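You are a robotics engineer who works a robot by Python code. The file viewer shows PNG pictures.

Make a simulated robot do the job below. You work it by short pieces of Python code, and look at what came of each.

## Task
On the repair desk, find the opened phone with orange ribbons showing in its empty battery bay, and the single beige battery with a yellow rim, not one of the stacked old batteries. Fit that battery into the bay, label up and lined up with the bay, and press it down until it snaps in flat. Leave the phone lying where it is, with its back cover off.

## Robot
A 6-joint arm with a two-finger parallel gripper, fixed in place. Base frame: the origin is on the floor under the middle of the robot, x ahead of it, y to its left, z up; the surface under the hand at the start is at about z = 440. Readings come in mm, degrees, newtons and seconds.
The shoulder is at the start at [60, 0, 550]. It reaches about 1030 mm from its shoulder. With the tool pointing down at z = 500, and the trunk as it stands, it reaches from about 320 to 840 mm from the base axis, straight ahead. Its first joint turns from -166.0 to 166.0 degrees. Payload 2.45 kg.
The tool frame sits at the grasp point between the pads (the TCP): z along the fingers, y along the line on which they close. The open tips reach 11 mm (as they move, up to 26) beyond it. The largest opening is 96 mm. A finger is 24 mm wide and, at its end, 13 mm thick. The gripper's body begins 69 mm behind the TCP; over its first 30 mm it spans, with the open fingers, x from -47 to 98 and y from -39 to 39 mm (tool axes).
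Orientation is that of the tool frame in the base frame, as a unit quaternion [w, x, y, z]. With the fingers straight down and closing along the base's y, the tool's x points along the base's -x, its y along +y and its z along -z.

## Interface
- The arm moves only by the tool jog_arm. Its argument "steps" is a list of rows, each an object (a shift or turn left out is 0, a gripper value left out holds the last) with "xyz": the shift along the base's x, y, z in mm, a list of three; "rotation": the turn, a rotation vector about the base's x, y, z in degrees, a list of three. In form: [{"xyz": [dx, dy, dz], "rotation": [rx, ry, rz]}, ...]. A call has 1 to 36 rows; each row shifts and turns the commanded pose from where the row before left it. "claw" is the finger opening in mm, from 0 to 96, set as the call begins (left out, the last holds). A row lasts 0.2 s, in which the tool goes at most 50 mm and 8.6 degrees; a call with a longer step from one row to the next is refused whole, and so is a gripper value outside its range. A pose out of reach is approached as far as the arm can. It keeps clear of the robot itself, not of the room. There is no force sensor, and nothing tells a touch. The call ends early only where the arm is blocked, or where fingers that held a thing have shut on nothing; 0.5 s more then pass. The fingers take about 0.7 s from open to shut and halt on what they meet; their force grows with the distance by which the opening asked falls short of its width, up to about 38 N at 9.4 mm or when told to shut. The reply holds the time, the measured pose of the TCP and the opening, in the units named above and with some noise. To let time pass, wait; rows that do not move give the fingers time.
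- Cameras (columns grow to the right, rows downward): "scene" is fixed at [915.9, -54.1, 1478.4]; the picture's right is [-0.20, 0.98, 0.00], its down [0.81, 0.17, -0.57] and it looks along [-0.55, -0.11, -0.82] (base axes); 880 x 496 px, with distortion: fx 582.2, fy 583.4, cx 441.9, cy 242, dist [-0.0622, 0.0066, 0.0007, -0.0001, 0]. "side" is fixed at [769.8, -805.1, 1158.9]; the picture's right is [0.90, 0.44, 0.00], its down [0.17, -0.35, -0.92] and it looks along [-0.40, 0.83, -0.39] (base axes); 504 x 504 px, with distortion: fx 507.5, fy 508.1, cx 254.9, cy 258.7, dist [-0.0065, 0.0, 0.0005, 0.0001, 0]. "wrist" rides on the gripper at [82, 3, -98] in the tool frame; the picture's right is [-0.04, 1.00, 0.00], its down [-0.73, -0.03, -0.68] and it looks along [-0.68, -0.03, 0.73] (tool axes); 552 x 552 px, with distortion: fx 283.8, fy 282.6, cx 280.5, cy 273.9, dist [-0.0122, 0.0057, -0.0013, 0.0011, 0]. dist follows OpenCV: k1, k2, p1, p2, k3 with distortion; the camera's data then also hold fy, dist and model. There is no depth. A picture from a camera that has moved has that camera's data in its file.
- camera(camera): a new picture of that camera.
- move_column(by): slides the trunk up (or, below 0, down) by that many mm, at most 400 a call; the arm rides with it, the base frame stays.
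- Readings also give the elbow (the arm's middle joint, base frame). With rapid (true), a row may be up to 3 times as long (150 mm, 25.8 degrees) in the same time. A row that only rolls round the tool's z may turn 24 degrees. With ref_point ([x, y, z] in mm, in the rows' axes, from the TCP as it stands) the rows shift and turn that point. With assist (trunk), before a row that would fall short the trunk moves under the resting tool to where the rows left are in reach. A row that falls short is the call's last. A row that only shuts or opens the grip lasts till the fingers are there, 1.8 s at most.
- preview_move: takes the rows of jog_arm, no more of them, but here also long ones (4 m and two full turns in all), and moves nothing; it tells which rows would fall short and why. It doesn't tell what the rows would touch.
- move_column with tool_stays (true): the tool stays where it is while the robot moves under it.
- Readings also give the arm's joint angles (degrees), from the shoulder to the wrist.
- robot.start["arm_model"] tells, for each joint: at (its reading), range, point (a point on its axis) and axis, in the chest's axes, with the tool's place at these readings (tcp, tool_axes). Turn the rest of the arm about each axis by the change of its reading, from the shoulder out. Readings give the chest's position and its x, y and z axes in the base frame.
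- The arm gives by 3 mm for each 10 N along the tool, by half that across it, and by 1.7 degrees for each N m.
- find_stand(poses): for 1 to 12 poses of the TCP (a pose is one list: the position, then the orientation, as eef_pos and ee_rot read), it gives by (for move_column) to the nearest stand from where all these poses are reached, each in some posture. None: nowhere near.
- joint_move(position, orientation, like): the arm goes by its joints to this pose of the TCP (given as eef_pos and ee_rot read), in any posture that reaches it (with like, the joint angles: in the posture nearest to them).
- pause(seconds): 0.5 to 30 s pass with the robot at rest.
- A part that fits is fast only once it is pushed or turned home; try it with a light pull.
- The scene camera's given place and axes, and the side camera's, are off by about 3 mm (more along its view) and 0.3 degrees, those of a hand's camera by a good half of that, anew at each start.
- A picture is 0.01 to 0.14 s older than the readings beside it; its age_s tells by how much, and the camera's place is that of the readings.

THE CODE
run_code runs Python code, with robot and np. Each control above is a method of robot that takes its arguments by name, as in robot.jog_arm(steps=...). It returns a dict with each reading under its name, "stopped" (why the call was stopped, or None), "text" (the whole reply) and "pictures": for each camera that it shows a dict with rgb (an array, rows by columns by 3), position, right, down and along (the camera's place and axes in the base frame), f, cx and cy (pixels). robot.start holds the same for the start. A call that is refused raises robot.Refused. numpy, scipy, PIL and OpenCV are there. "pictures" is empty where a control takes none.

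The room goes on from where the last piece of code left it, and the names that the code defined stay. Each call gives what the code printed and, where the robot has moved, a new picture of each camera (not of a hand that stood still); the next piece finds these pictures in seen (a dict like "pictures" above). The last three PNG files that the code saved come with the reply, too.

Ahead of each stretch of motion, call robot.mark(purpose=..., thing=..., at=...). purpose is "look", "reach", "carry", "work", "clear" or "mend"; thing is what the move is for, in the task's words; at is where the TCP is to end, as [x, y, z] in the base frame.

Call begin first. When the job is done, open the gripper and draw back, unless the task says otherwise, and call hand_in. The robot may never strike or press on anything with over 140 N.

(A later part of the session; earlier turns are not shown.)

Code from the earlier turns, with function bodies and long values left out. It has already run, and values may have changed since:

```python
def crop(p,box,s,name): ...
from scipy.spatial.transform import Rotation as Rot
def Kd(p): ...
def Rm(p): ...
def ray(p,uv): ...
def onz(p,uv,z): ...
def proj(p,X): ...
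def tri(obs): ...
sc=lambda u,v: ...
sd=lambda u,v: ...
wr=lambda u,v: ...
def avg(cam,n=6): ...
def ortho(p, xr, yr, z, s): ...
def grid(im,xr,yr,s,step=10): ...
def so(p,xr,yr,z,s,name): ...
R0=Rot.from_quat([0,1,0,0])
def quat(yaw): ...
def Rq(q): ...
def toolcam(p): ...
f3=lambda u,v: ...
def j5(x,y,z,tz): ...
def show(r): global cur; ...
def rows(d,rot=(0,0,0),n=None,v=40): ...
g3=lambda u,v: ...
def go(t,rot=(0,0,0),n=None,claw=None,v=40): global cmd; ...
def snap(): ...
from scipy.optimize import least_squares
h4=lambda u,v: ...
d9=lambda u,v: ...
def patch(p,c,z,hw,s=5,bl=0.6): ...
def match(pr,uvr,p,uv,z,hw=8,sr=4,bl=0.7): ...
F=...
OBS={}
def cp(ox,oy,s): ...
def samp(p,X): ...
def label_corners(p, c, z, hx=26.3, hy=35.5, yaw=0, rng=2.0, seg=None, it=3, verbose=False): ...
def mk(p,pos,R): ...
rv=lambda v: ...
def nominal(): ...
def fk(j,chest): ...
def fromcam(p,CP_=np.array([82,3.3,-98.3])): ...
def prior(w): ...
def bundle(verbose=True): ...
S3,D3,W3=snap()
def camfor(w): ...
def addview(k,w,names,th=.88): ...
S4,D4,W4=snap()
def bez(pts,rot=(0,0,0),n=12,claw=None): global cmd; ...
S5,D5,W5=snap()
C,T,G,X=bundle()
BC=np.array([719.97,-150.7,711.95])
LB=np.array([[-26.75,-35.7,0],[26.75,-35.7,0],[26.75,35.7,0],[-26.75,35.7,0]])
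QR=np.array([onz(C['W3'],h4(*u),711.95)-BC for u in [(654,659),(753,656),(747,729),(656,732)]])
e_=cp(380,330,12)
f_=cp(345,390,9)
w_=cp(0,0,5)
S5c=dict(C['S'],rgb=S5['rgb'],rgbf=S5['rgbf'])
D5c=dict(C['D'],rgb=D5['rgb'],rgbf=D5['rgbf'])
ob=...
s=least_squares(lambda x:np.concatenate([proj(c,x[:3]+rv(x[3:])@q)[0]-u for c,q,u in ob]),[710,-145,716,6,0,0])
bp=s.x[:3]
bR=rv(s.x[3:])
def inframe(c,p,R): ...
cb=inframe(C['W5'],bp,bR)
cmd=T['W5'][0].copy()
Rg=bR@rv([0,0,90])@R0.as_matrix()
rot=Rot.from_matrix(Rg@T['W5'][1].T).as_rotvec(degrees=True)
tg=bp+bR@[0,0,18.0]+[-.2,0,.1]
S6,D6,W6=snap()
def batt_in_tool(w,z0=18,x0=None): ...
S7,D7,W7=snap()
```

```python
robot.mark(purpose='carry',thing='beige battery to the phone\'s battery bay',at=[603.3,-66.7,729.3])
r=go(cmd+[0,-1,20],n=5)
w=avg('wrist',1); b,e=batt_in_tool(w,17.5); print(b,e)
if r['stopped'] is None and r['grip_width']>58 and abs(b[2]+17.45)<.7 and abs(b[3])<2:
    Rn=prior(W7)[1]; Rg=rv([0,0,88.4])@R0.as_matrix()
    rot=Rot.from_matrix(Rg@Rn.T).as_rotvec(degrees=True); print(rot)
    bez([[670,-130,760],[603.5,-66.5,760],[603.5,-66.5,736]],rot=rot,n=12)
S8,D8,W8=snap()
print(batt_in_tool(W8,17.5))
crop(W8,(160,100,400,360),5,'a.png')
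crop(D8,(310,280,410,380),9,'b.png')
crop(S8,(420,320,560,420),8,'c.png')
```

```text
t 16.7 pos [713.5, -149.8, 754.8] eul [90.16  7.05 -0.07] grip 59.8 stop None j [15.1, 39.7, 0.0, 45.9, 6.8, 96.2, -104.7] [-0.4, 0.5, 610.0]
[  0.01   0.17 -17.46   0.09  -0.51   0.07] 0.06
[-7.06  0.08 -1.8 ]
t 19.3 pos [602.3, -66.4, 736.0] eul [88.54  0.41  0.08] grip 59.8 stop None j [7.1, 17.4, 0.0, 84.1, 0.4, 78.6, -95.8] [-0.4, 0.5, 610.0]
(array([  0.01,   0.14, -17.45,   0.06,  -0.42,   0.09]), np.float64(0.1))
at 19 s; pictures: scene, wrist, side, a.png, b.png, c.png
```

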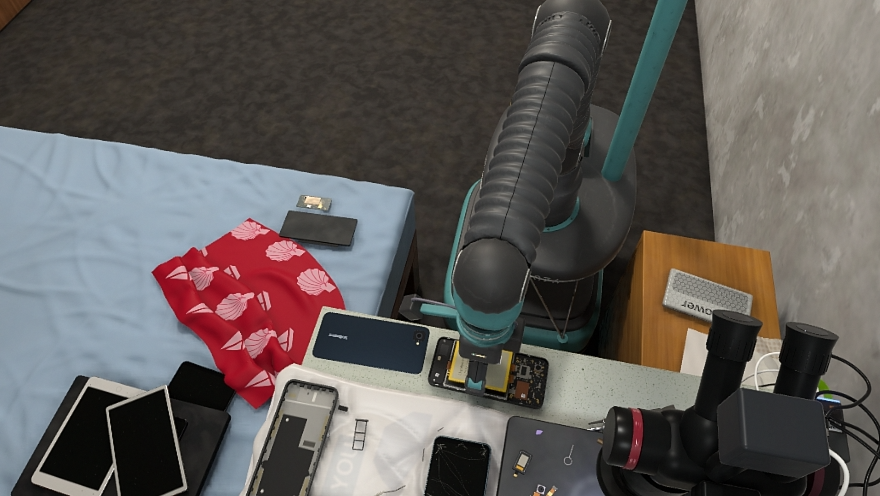

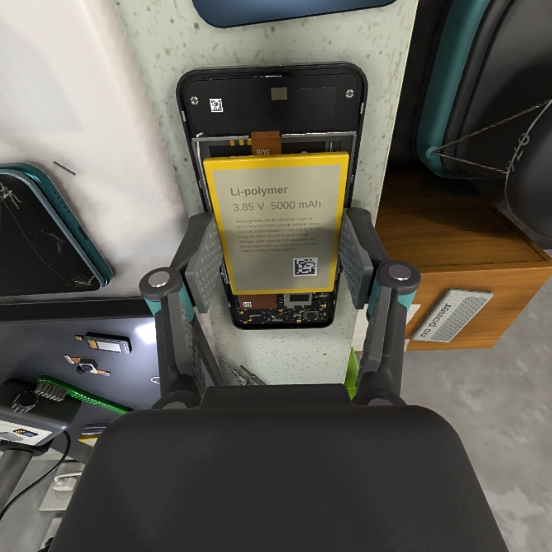

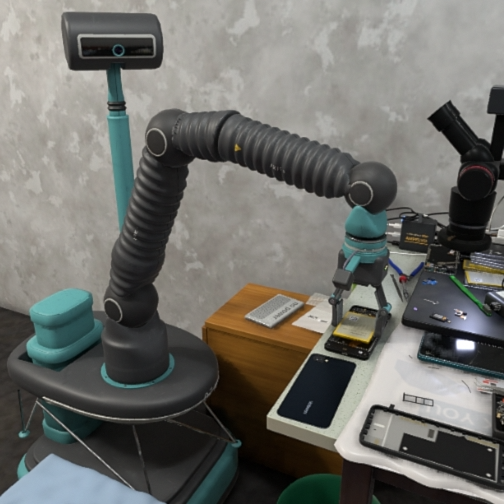

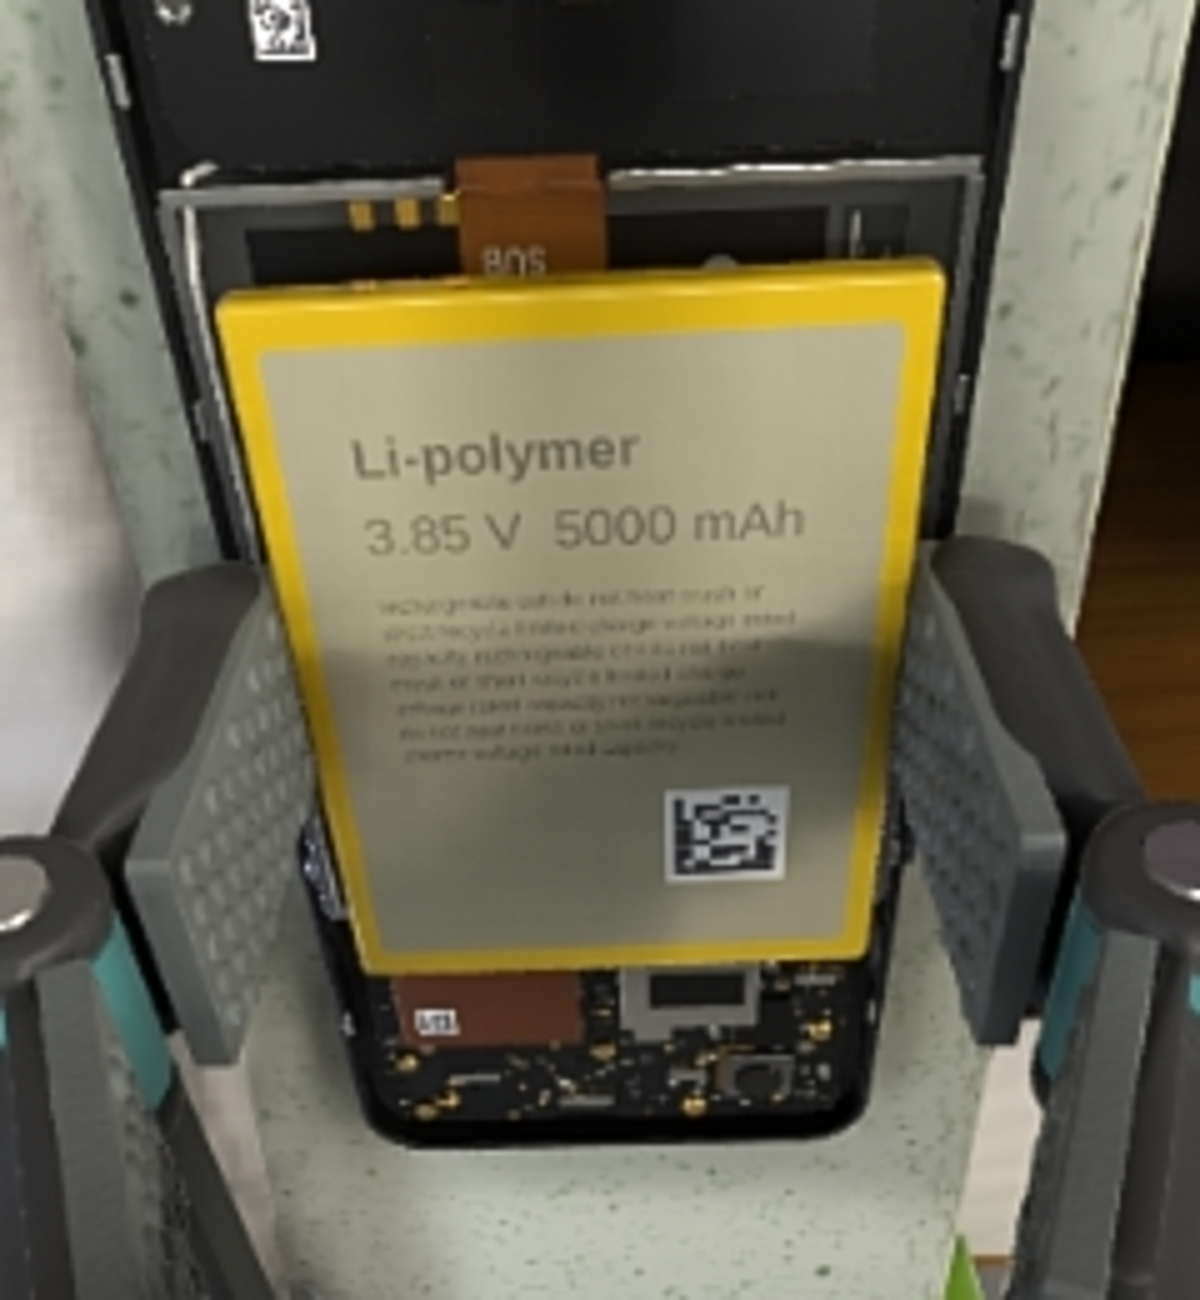

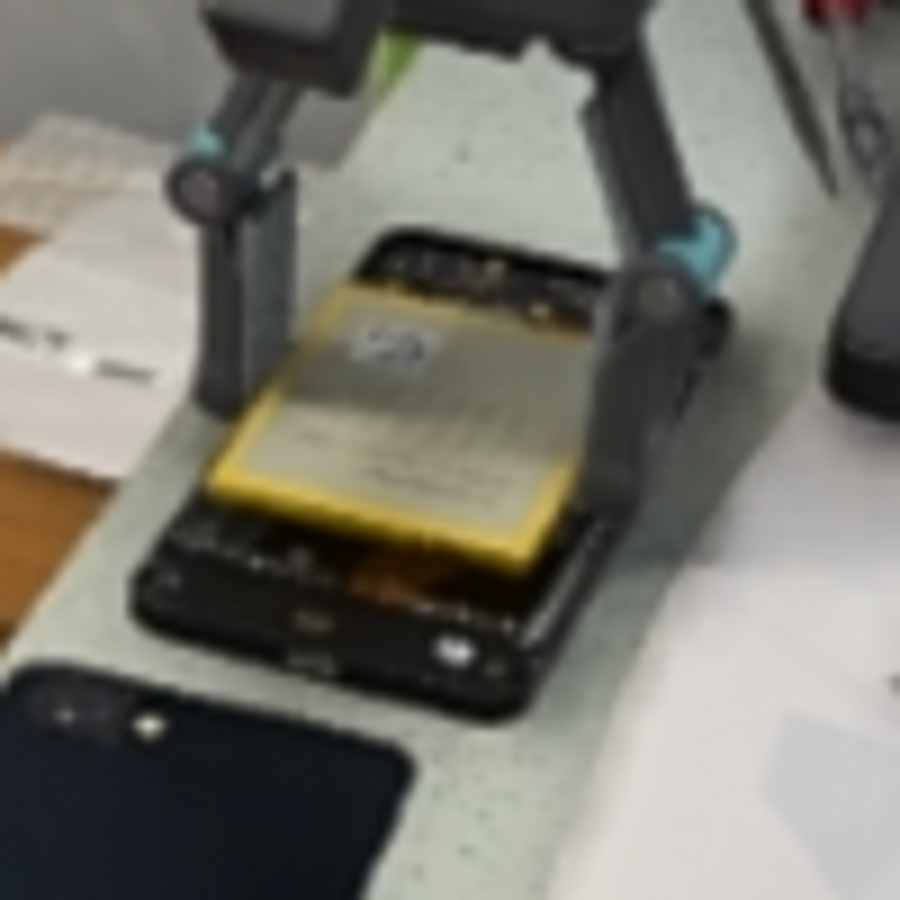

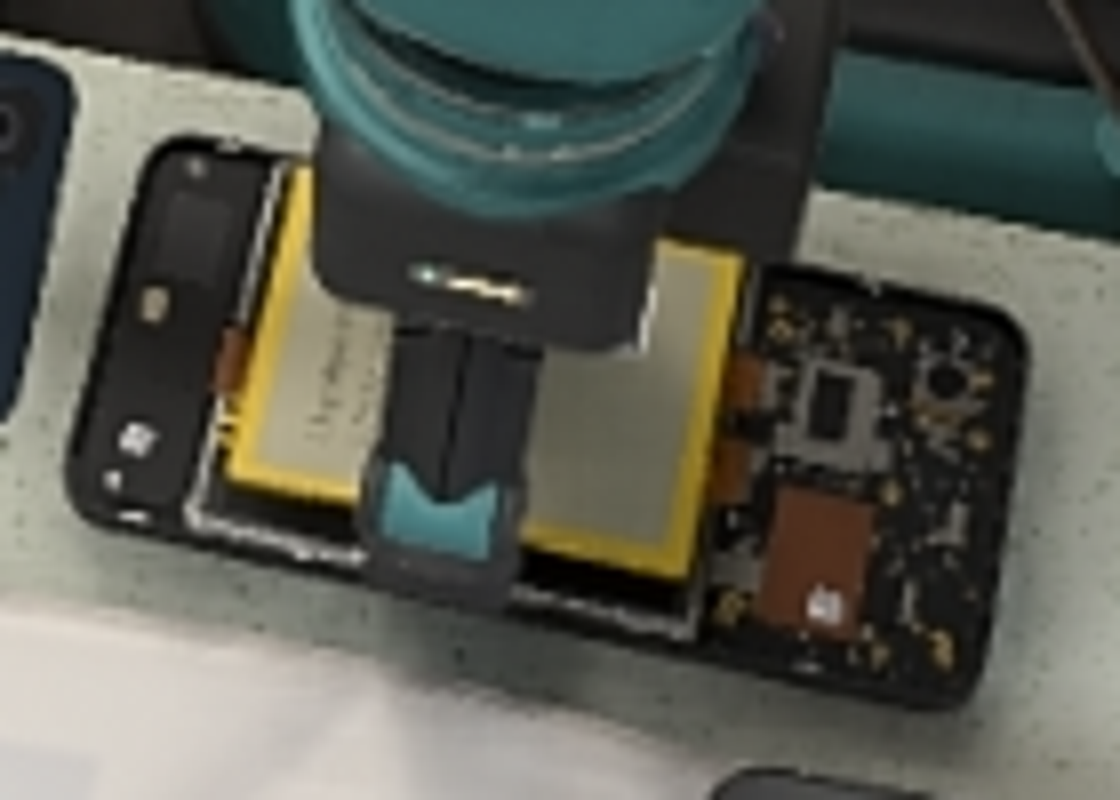

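```python
# extra phone features, referenced in W5
REF={n:(OBS[n]['W5'],X[n],F[n][2]) for n in ['qr3','qr4']}
for n,p_,hw in [('scr1',[571.8,-123.5,705.7],3),('scr2',[632.2,-125,705.7],3),('gold',[599.2,-125.2,705.9],4.5),('con',[618,-108.4,704.5],3)]:
    REF[n]=(proj(C['W5'],p_)[0],np.array(p_),hw)
REF.pop('con')
def locate(w,names=None):
    p0,R0_=prior(w); c=camfor(w); ob=[]
    for n,(uv,P_,hw) in REF.items():
        u,s_=match(C['W5'],uv,c,proj(c,P_)[0],P_[2],hw,3)
        print(n,round(float(s_),2),None if u is None else onz(c,u,P_[2])-P_)
        if s_>.85: ob.append((P_,u))
    def cam(x):
        p=p0+x[:3];R=rv(x[3:])@R0_; return mk(w,p+R@C['W']['position'],R@Rm(C['W'])),p,R
    s=least_squares(lambda x:np.r_[np.concatenate([proj(cam(x)[0],P_)[0]-u for P_,u in ob])/.25,x/np.array([.6,.6,.6,.08,.08,.15])],np.zeros(6))
    print('d',s.x,'res',abs(s.fun).max().round(2)); return cam(s.x)
c8,p8,R8=locate(W8)
print(p8,(Rot.from_matrix(R8)*R0.inv()).as_euler('zxy',degrees=True))
Rb=(rv([0,0,90])@R0.as_matrix()).T
b=batt_in_tool(W8,17.5)[0]
print('battery',p8+R8@Rb@b[:3],Rot.from_matrix(R8@Rb@rv(b[3:])).as_rotvec(degrees=True))
BAY=np.array([603.3,-66.6,0]);BR=rv([0,0,-1.55])
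so(inframe(c8,BAY,BR),(-45,45),(-75,100),705.6,7,'a.png')
so(inframe(C['W5'],BAY,BR),(-45,45),(-75,100),705.6,7,'b.png')
so(inframe(C['W5'],BAY,BR),(-45,45),(-55,55),701.3,10,'c.png')
```

```text
qr3 0.98 [-0.19 -0.14  0.  ]
qr4 0.99 [0.11 0.17 0.  ]
scr1 0.99 [0.01 0.08 0.  ]
scr2 1.0 [0.11 0.04 0.  ]
gold 0.99 [-0.05  0.11  0.  ]
d [ 0.01 -0.1  -0.02  0.05 -0.01 -0.04] res 0.89
[602.8  -66.39 736.09] [88.56  0.45  0.06]
battery [602.79 -66.11 718.63] [ 0.51 -0.35 -1.36]
at 19 s; pictures: a.png, b.png, c.png
```

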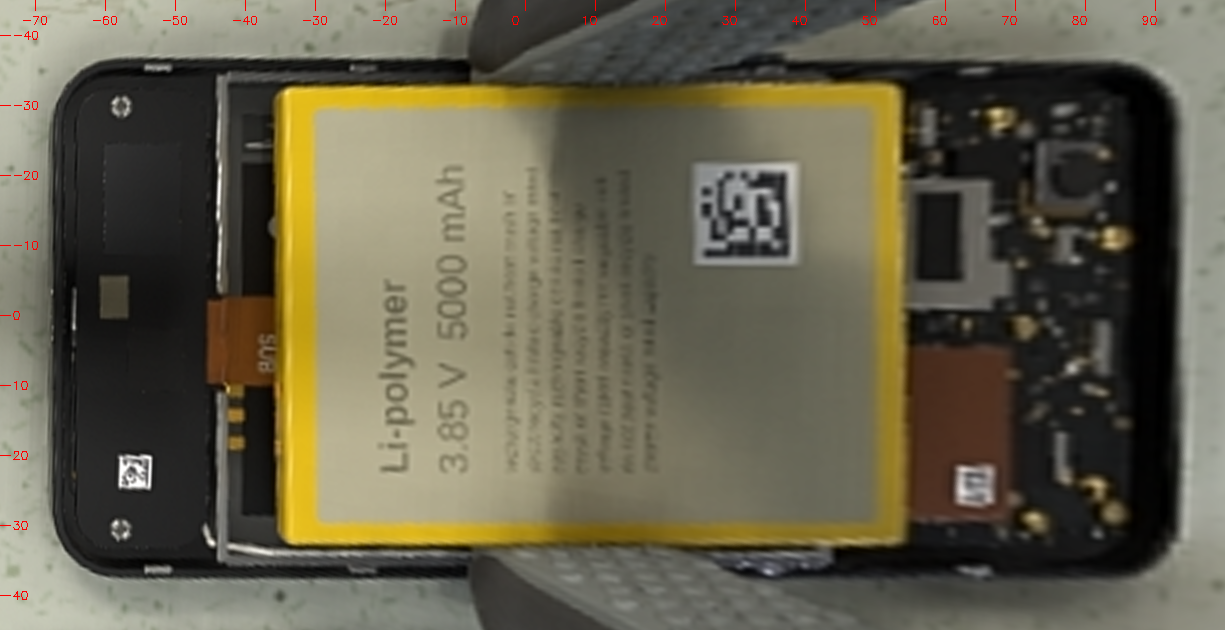

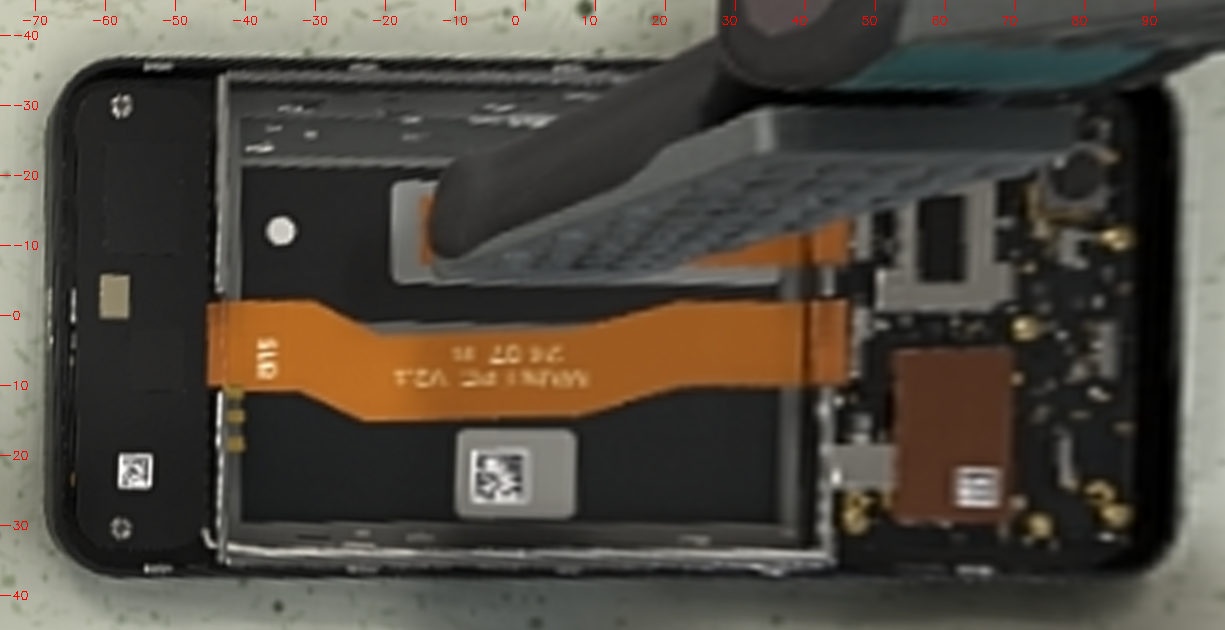

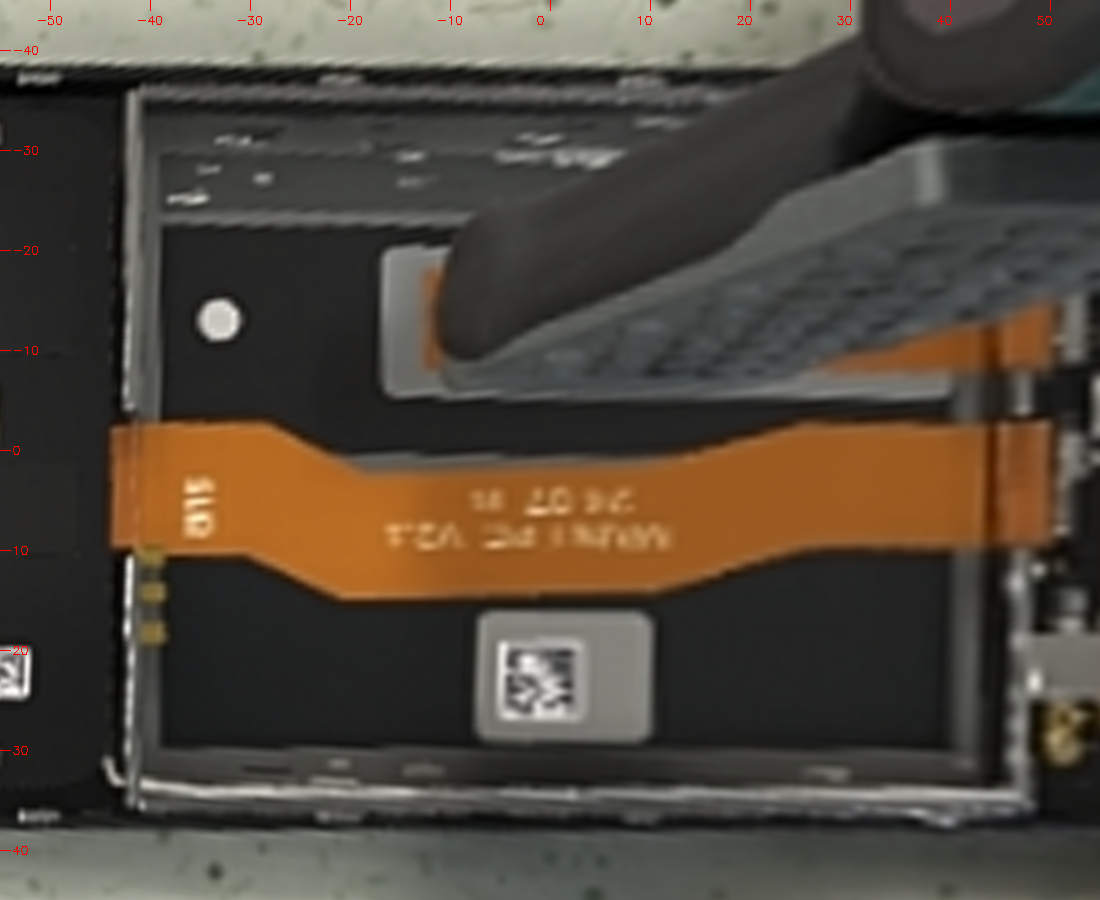

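```python
BAY=np.array([603.55,-66.5,0]);BR=rv([0,0,-1.6])
go(cmd+[.7,-.25,-6.9],rot=(-.45,.05,-.24),n=4)
S9,D9,W9=snap()
c9,p9,R9=locate(W9)
b=batt_in_tool(W9,17.5)[0]; print(b,p9)
print('battery',p9+R9@Rb@b[:3]-BAY,Rot.from_matrix(R9@Rb@rv(b[3:])).as_rotvec(degrees=True))
crop(W9,(160,100,400,360),5,'a.png')
crop(D9,(310,280,410,380),9,'b.png')
crop(S9,(420,320,560,420),8,'c.png')
```

```text
t 20.4 pos [604.0, -66.5, 730.2] eul [88.54 -0.08  0.08] grip 59.8 stop None j [7.0, 17.6, 0.0, 84.7, 0.0, 77.6, -95.5] [-0.5, 0.5, 610.1]
qr3 0.99 [-0.24  0.07  0.  ]
qr4 0.99 [-0.23  0.29  0.  ]
scr1 0.99 [-0.43  0.41  0.  ]
scr2 1.0 [-0.25  0.26  0.  ]
gold 0.99 [-0.51  0.33  0.  ]
d [ 0.28 -0.3  -0.15  0.06 -0.01  0.09] res 1.48
[  0.01   0.15 -17.46   0.08  -0.39   0.09] [604.36 -66.95 729.74]
battery [  0.84  -0.29 712.28] [ 0.1  -0.44 -1.31]
at 20 s; pictures: scene, wrist, side, a.png, b.png, c.png
```

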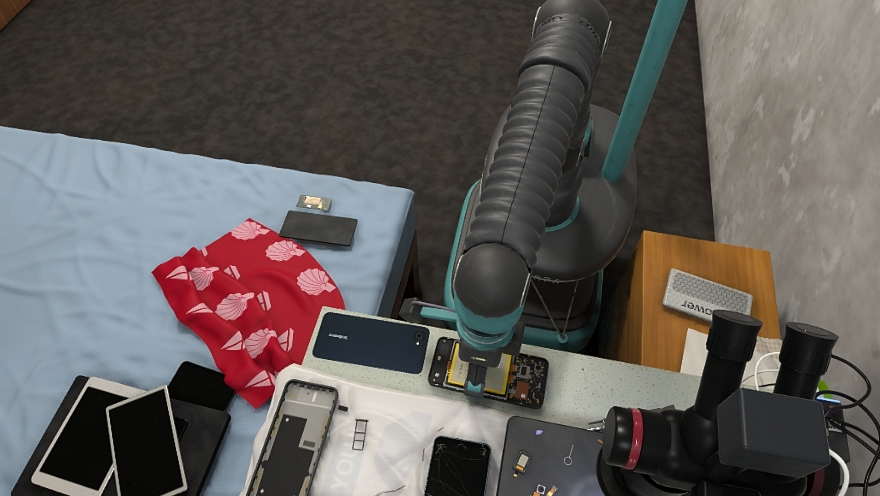

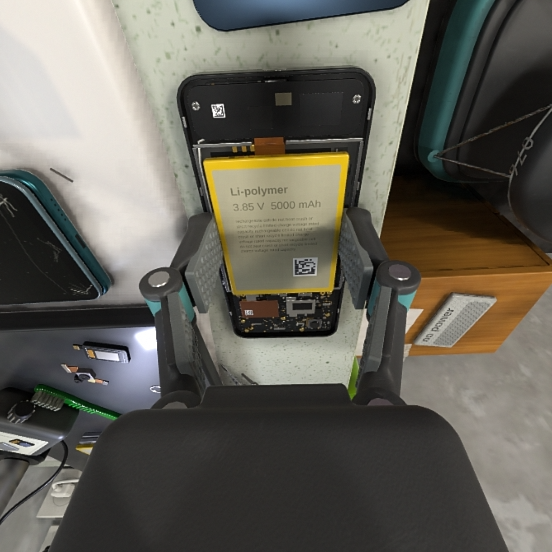

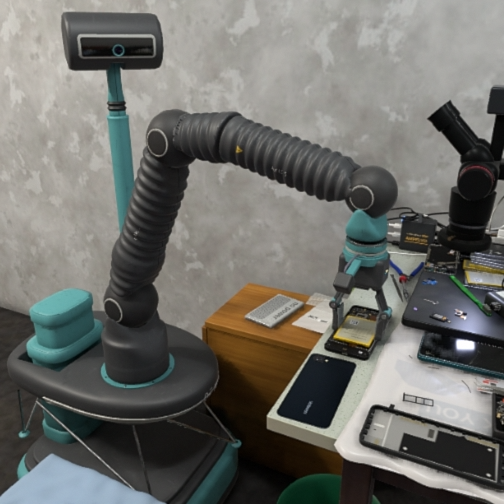

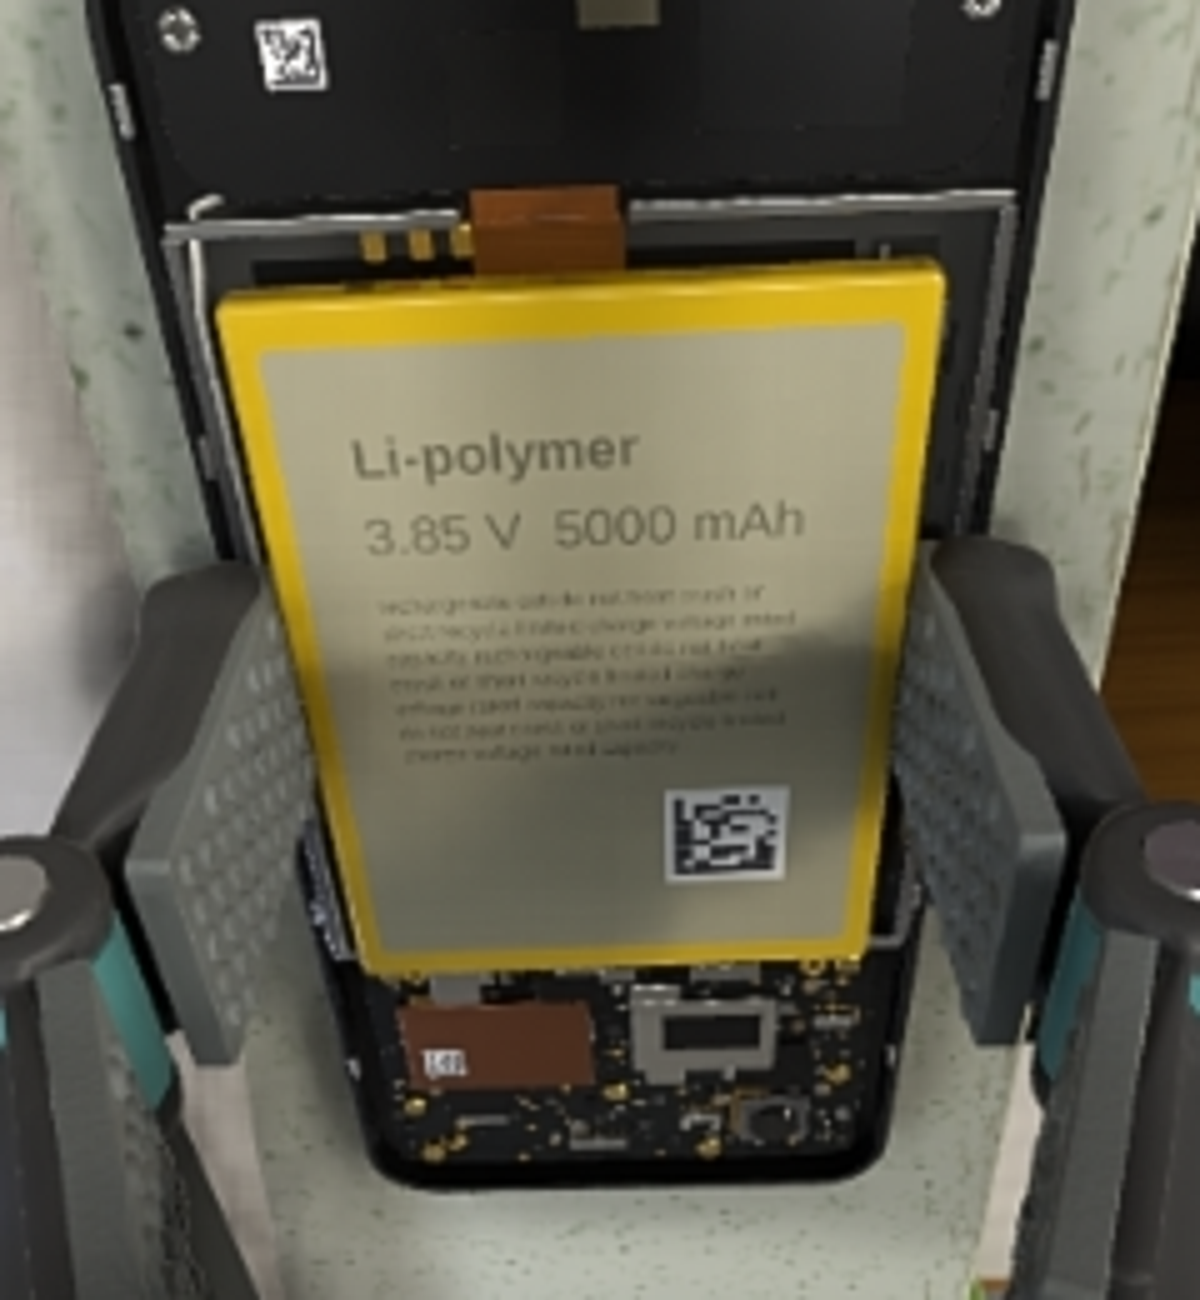

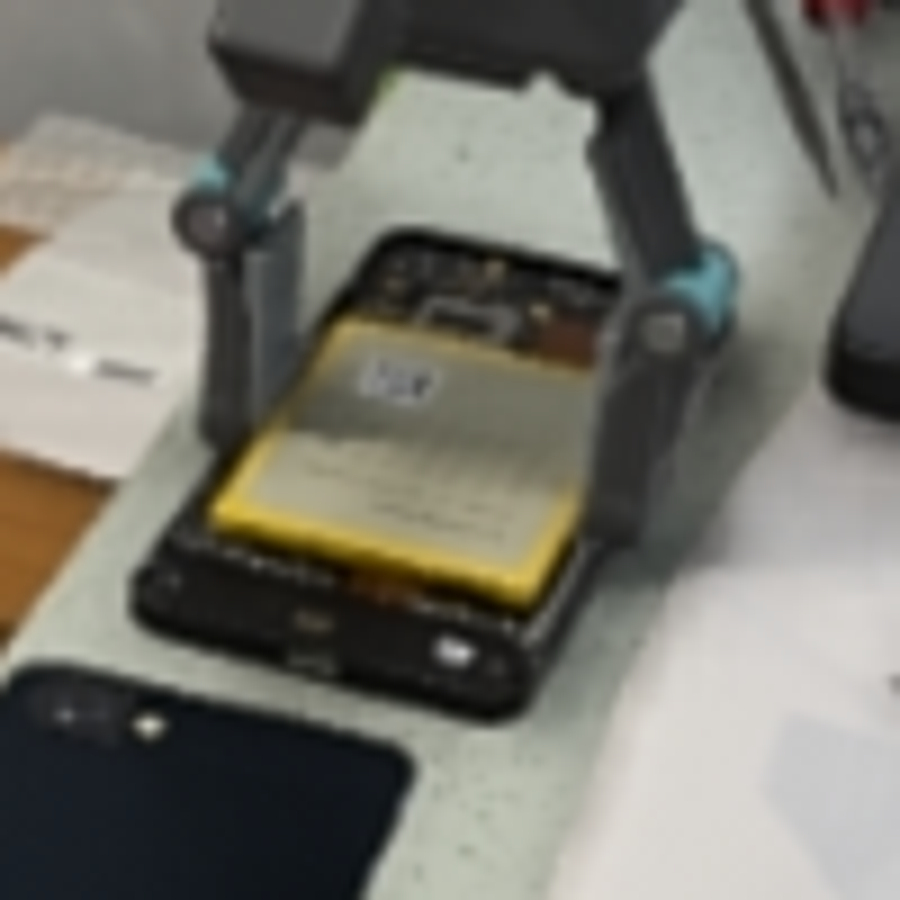

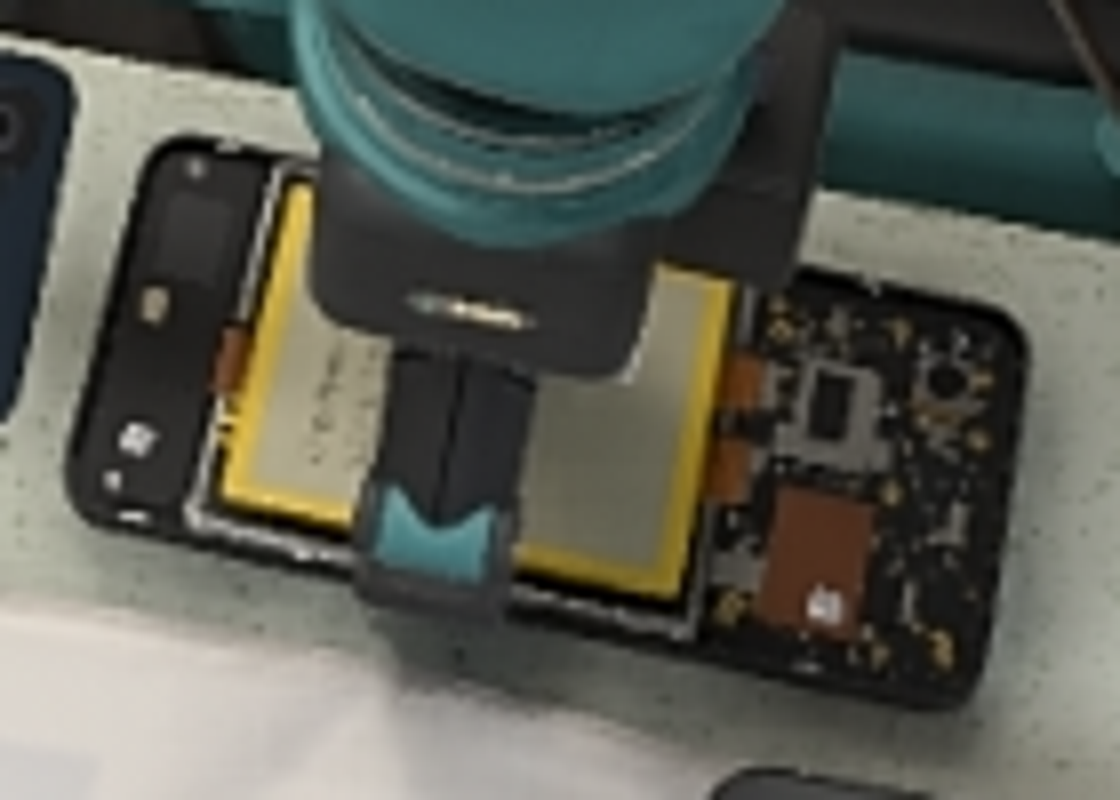

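```python
go(cmd+[-.8,.2,-.7],rot=(0,0,-.15),n=1)
w=avg('wrist',3);w['r']=cur;w['cmd']=cmd.copy()
c_,p_,R_=locate(w); b=batt_in_tool(w,17.5)[0]
off=p_+R_@Rb@b[:3]-BAY
print('battery',p_,off,Rot.from_matrix(R_@Rb@rv(b[3:])).as_rotvec(degrees=True))
if abs(off[:2]).max()<1.0:
    robot.mark(purpose='clear',thing='beige battery in the bay',at=[float(a) for a in cmd])
    show(robot.jog_arm(steps=[{'xyz':[0,0,0]}],claw=64))
S10,D10,W10=snap()
c10,p10,R10=locate(W10)
crop(W10,(160,100,400,360),5,'a.png')
crop(D10,(310,280,410,380),9,'b.png')
crop(S10,(420,320,560,420),8,'c.png')
b=batt_in_tool(W10,21.5); print(b,p10); b=b[0]
print('battery',p10+R10@Rb@b[:3]-BAY,Rot.from_matrix(R10@Rb@rv(b[3:])).as_rotvec(degrees=True))
```

```text
t 21.0 pos [601.8, -65.5, 730.4] eul [88.22 -0.16 -0.16] grip 59.8 stop None j [6.9, 17.4, 0.0, 85.0, -0.1, 77.5, -95.1] [-0.5, 0.5, 610.1]
qr3 0.99 [-1.43  0.28  0.  ]
qr4 0.99 [-1.75  0.75  0.  ]
scr1 0.99 [-1.85  0.92  0.  ]
scr2 0.99 [-1.71  0.71  0.  ]
gold 0.99 [-1.96  0.89  0.  ]
d [ 1.61 -0.82 -0.    0.07 -0.02  0.2 ] res 2.68
battery [604.24 -66.82 729.69] [  0.75  -0.2  712.24] [ 0.01 -0.45 -1.49]
t 21.7 pos [602.3, -65.4, 728.1] eul [88.06 -0.16  0.  ] grip 64.4 stop None j [6.9, 17.5, 0.0, 85.1, -0.1, 77.4, -95.0] [-0.5, 0.5, 610.0]
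qr3 0.99 [-1.43  0.19  0.  ]
qr4 1.0 [-1.94  0.62  0.  ]
scr1 0.99 [-2.02  0.87  0.  ]
scr2 0.99 [-2.    0.52  0.  ]
gold 0.99 [-2.12  0.76  0.  ]
d [ 1.71 -0.71  0.07  0.05 -0.02  0.28] res 2.86
(array([ -0.03,   0.09, -22.34,  -0.38,  -0.22,  -0.53]), np.float64(0.05)) [604.56 -66.69 728.45]
battery [  0.98  -0.12 706.11] [-0.45 -0.22 -2.15]
at 22 s; pictures: scene, wrist, side, a.png, b.png, c.png
```

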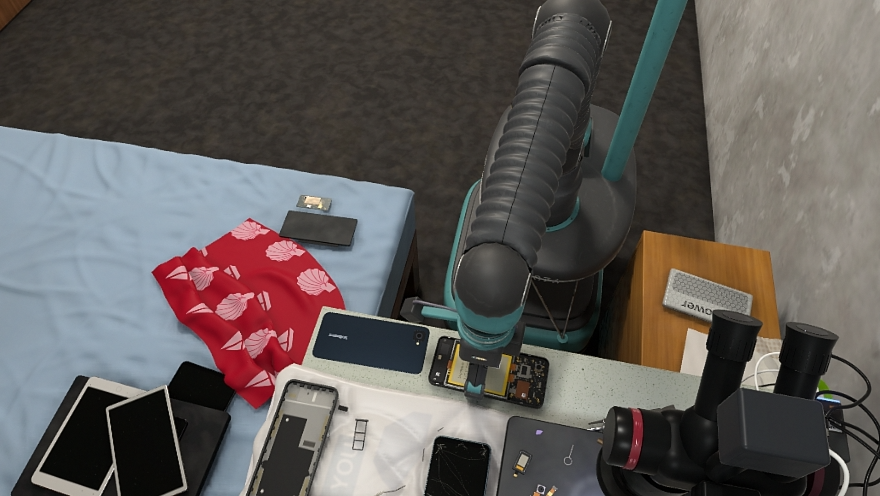

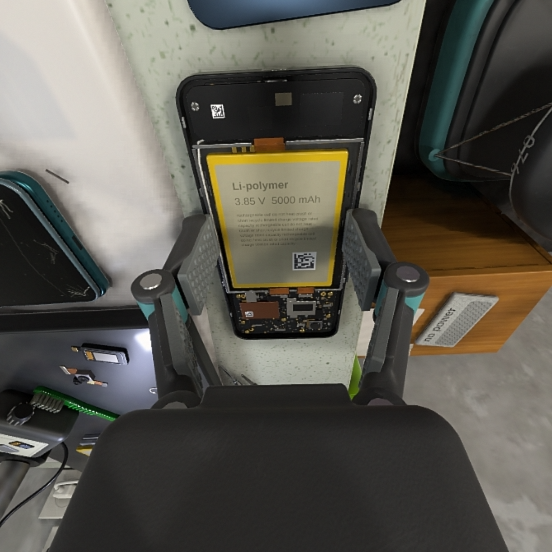

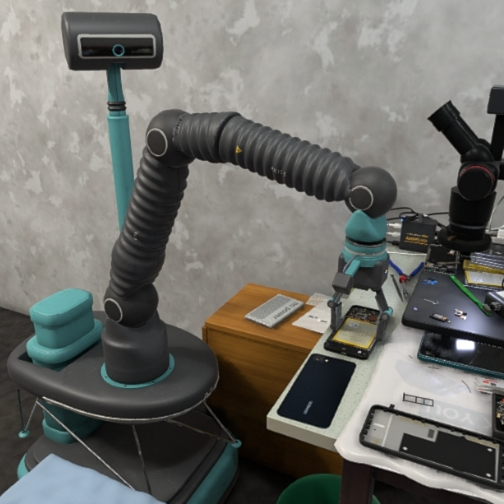

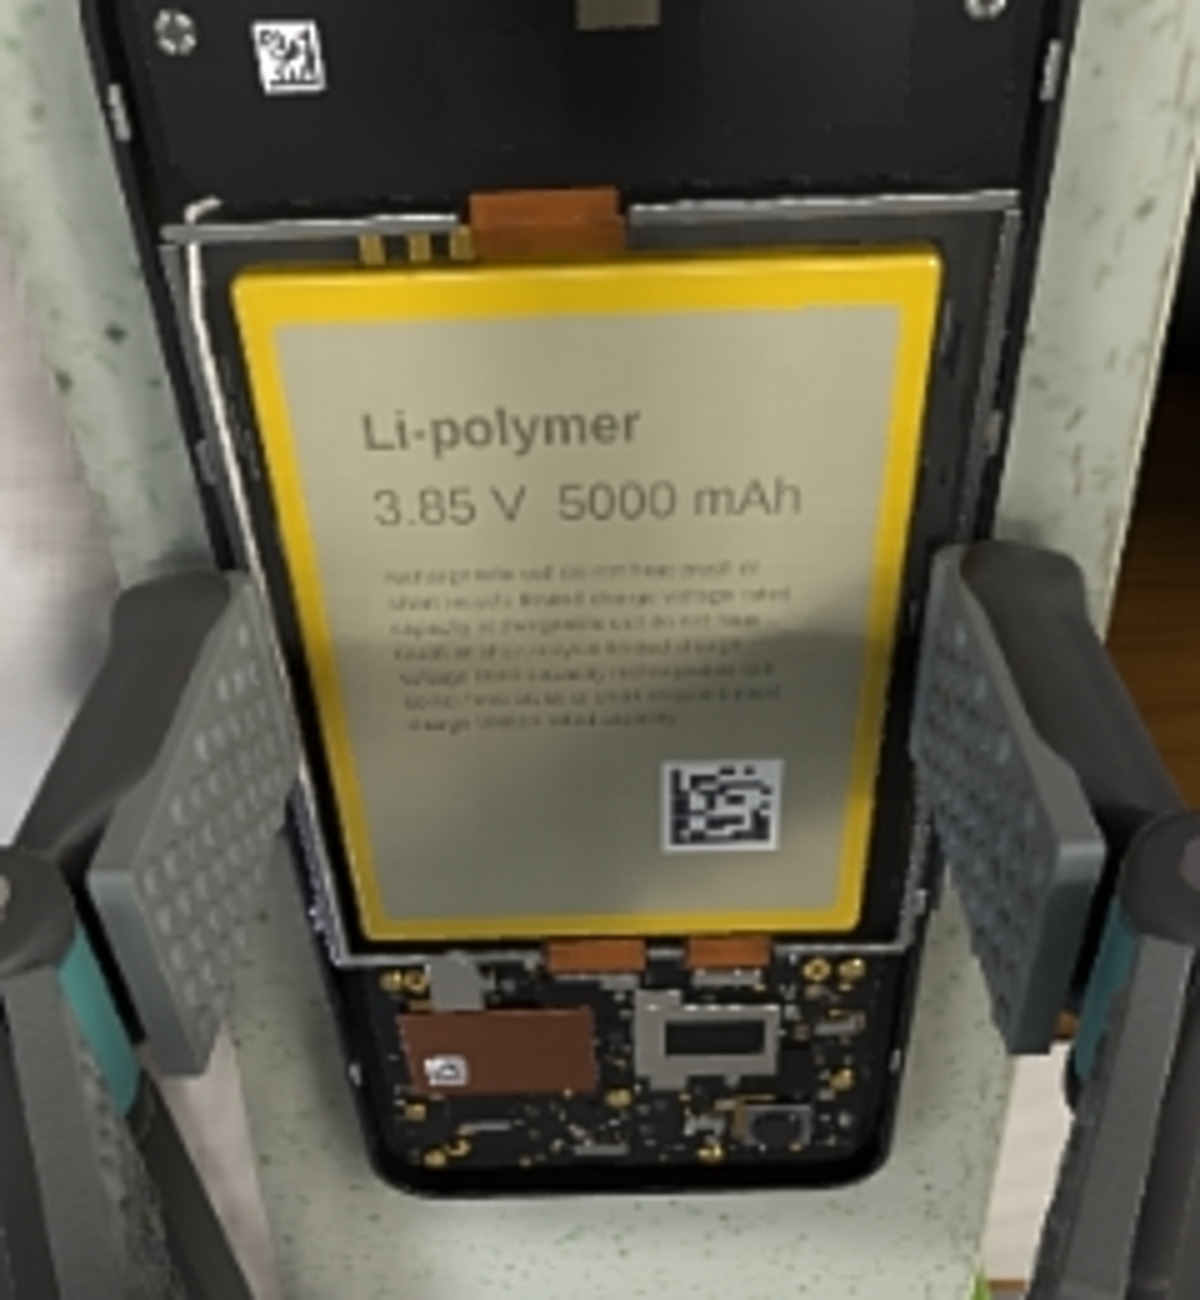

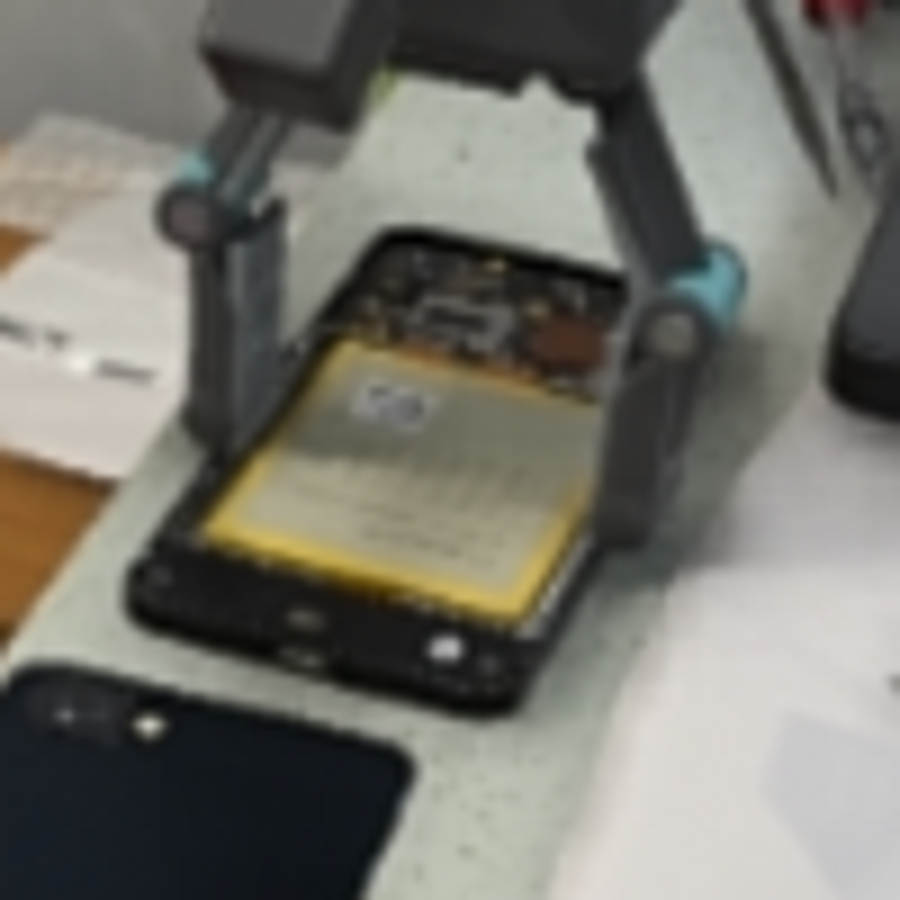

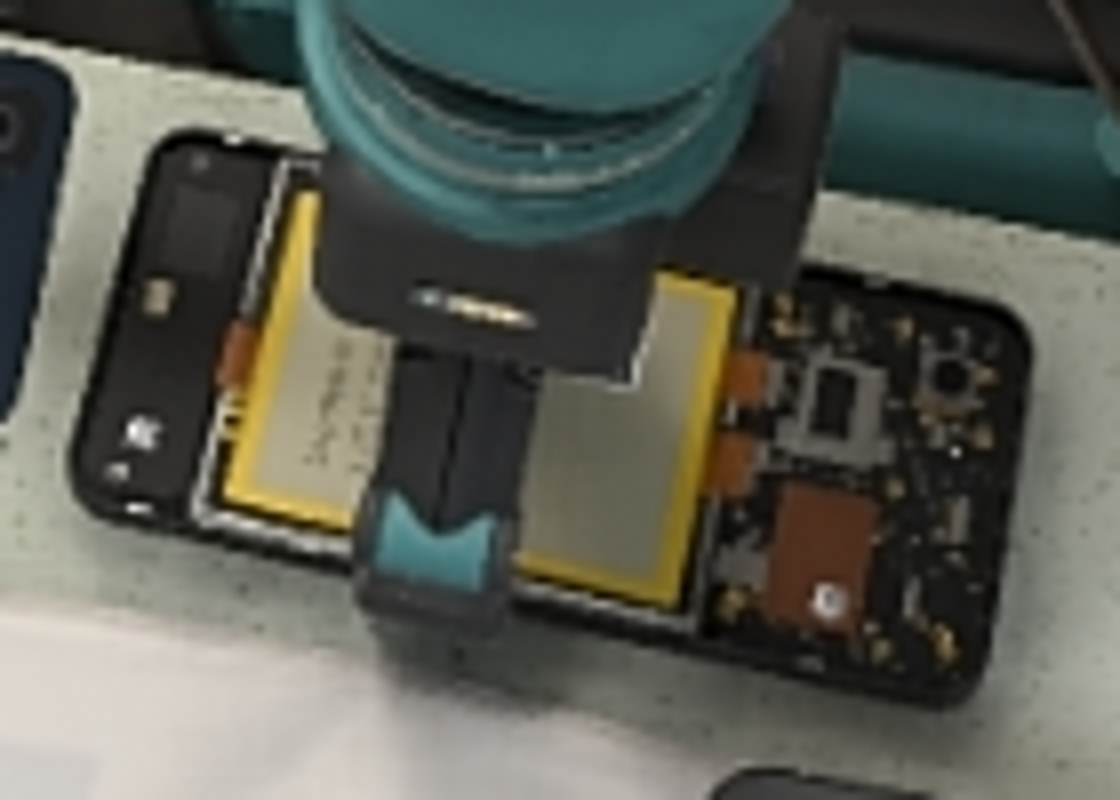

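```python
robot.mark(purpose='work',thing='press the battery down into the bay',at=[602.8,-65.9,725])
go([603.0,-66.1,738.5],n=2)
show(robot.jog_arm(steps=[{'xyz':[0,0,0]}],claw=0))
S11,D11,W11=snap()
go([603.0,-66.1,725.3],n=7)
S12,D12,W12=snap()
crop(W11,(160,80,400,340),4,'a.png')
crop(W12,(160,80,400,340),4,'b.png')
crop(D12,(310,280,410,380),9,'c.png')
for w in (W11,W12):
    c_,p_,R_=locate(w); print(p_,fk(w['r']['joint angles'],[0,0,610.2])[0])
```

```text
t 22.5 pos [601.8, -66.7, 738.3] eul [88.06 -0.16  0.  ] grip 64.4 stop None j [6.9, 17.3, 0.0, 83.9, -0.1, 78.7, -95.0] [-0.5, 0.5, 610.0]
t 23.8 pos [602.6, -65.7, 739.9] eul [88.06 -0.16  0.  ] grip 0.3 stop None j [6.9, 17.3, 0.0, 83.8, -0.1, 78.8, -95.0] [-0.4, 0.5, 610.0]
t 25.4 pos [601.3, -66.4, 731.5] eul [88.06 -0.   -0.16] grip 0.3 stop None j [7.0, 17.3, 0.0, 85.1, 0.0, 77.4, -95.1] [-0.8, 0.6, 610.2]
qr3 0.0 None
qr4 1.0 [-1.84  0.59  0.  ]
scr1 0.99 [-2.13  0.8   0.  ]
scr2 1.0 [-1.78  0.46  0.  ]
gold 0.99 [-2.17  0.72  0.  ]
d [ 1.76 -0.52 -0.69  0.01 -0.02  0.24] res 2.93
[604.6  -66.45 738.54] [602.92 -65.98 739.28]
qr3 0.5 [-1.18 -0.2   0.  ]
qr4 0.99 [-2.15 -0.13  0.  ]
scr1 0.99 [-1.22  0.09  0.  ]
scr2 0.99 [-2.31 -0.22  0.  ]
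gold 1.0 [-1.77  0.02  0.  ]
d [ 1.44 -0.3   1.83 -0.03 -0.02  0.24] res 3.05
[603.66 -66.64 730.95] [602.35 -66.49 730.56]
at 25 s; pictures: scene, wrist, side, a.png, b.png, c.png
```

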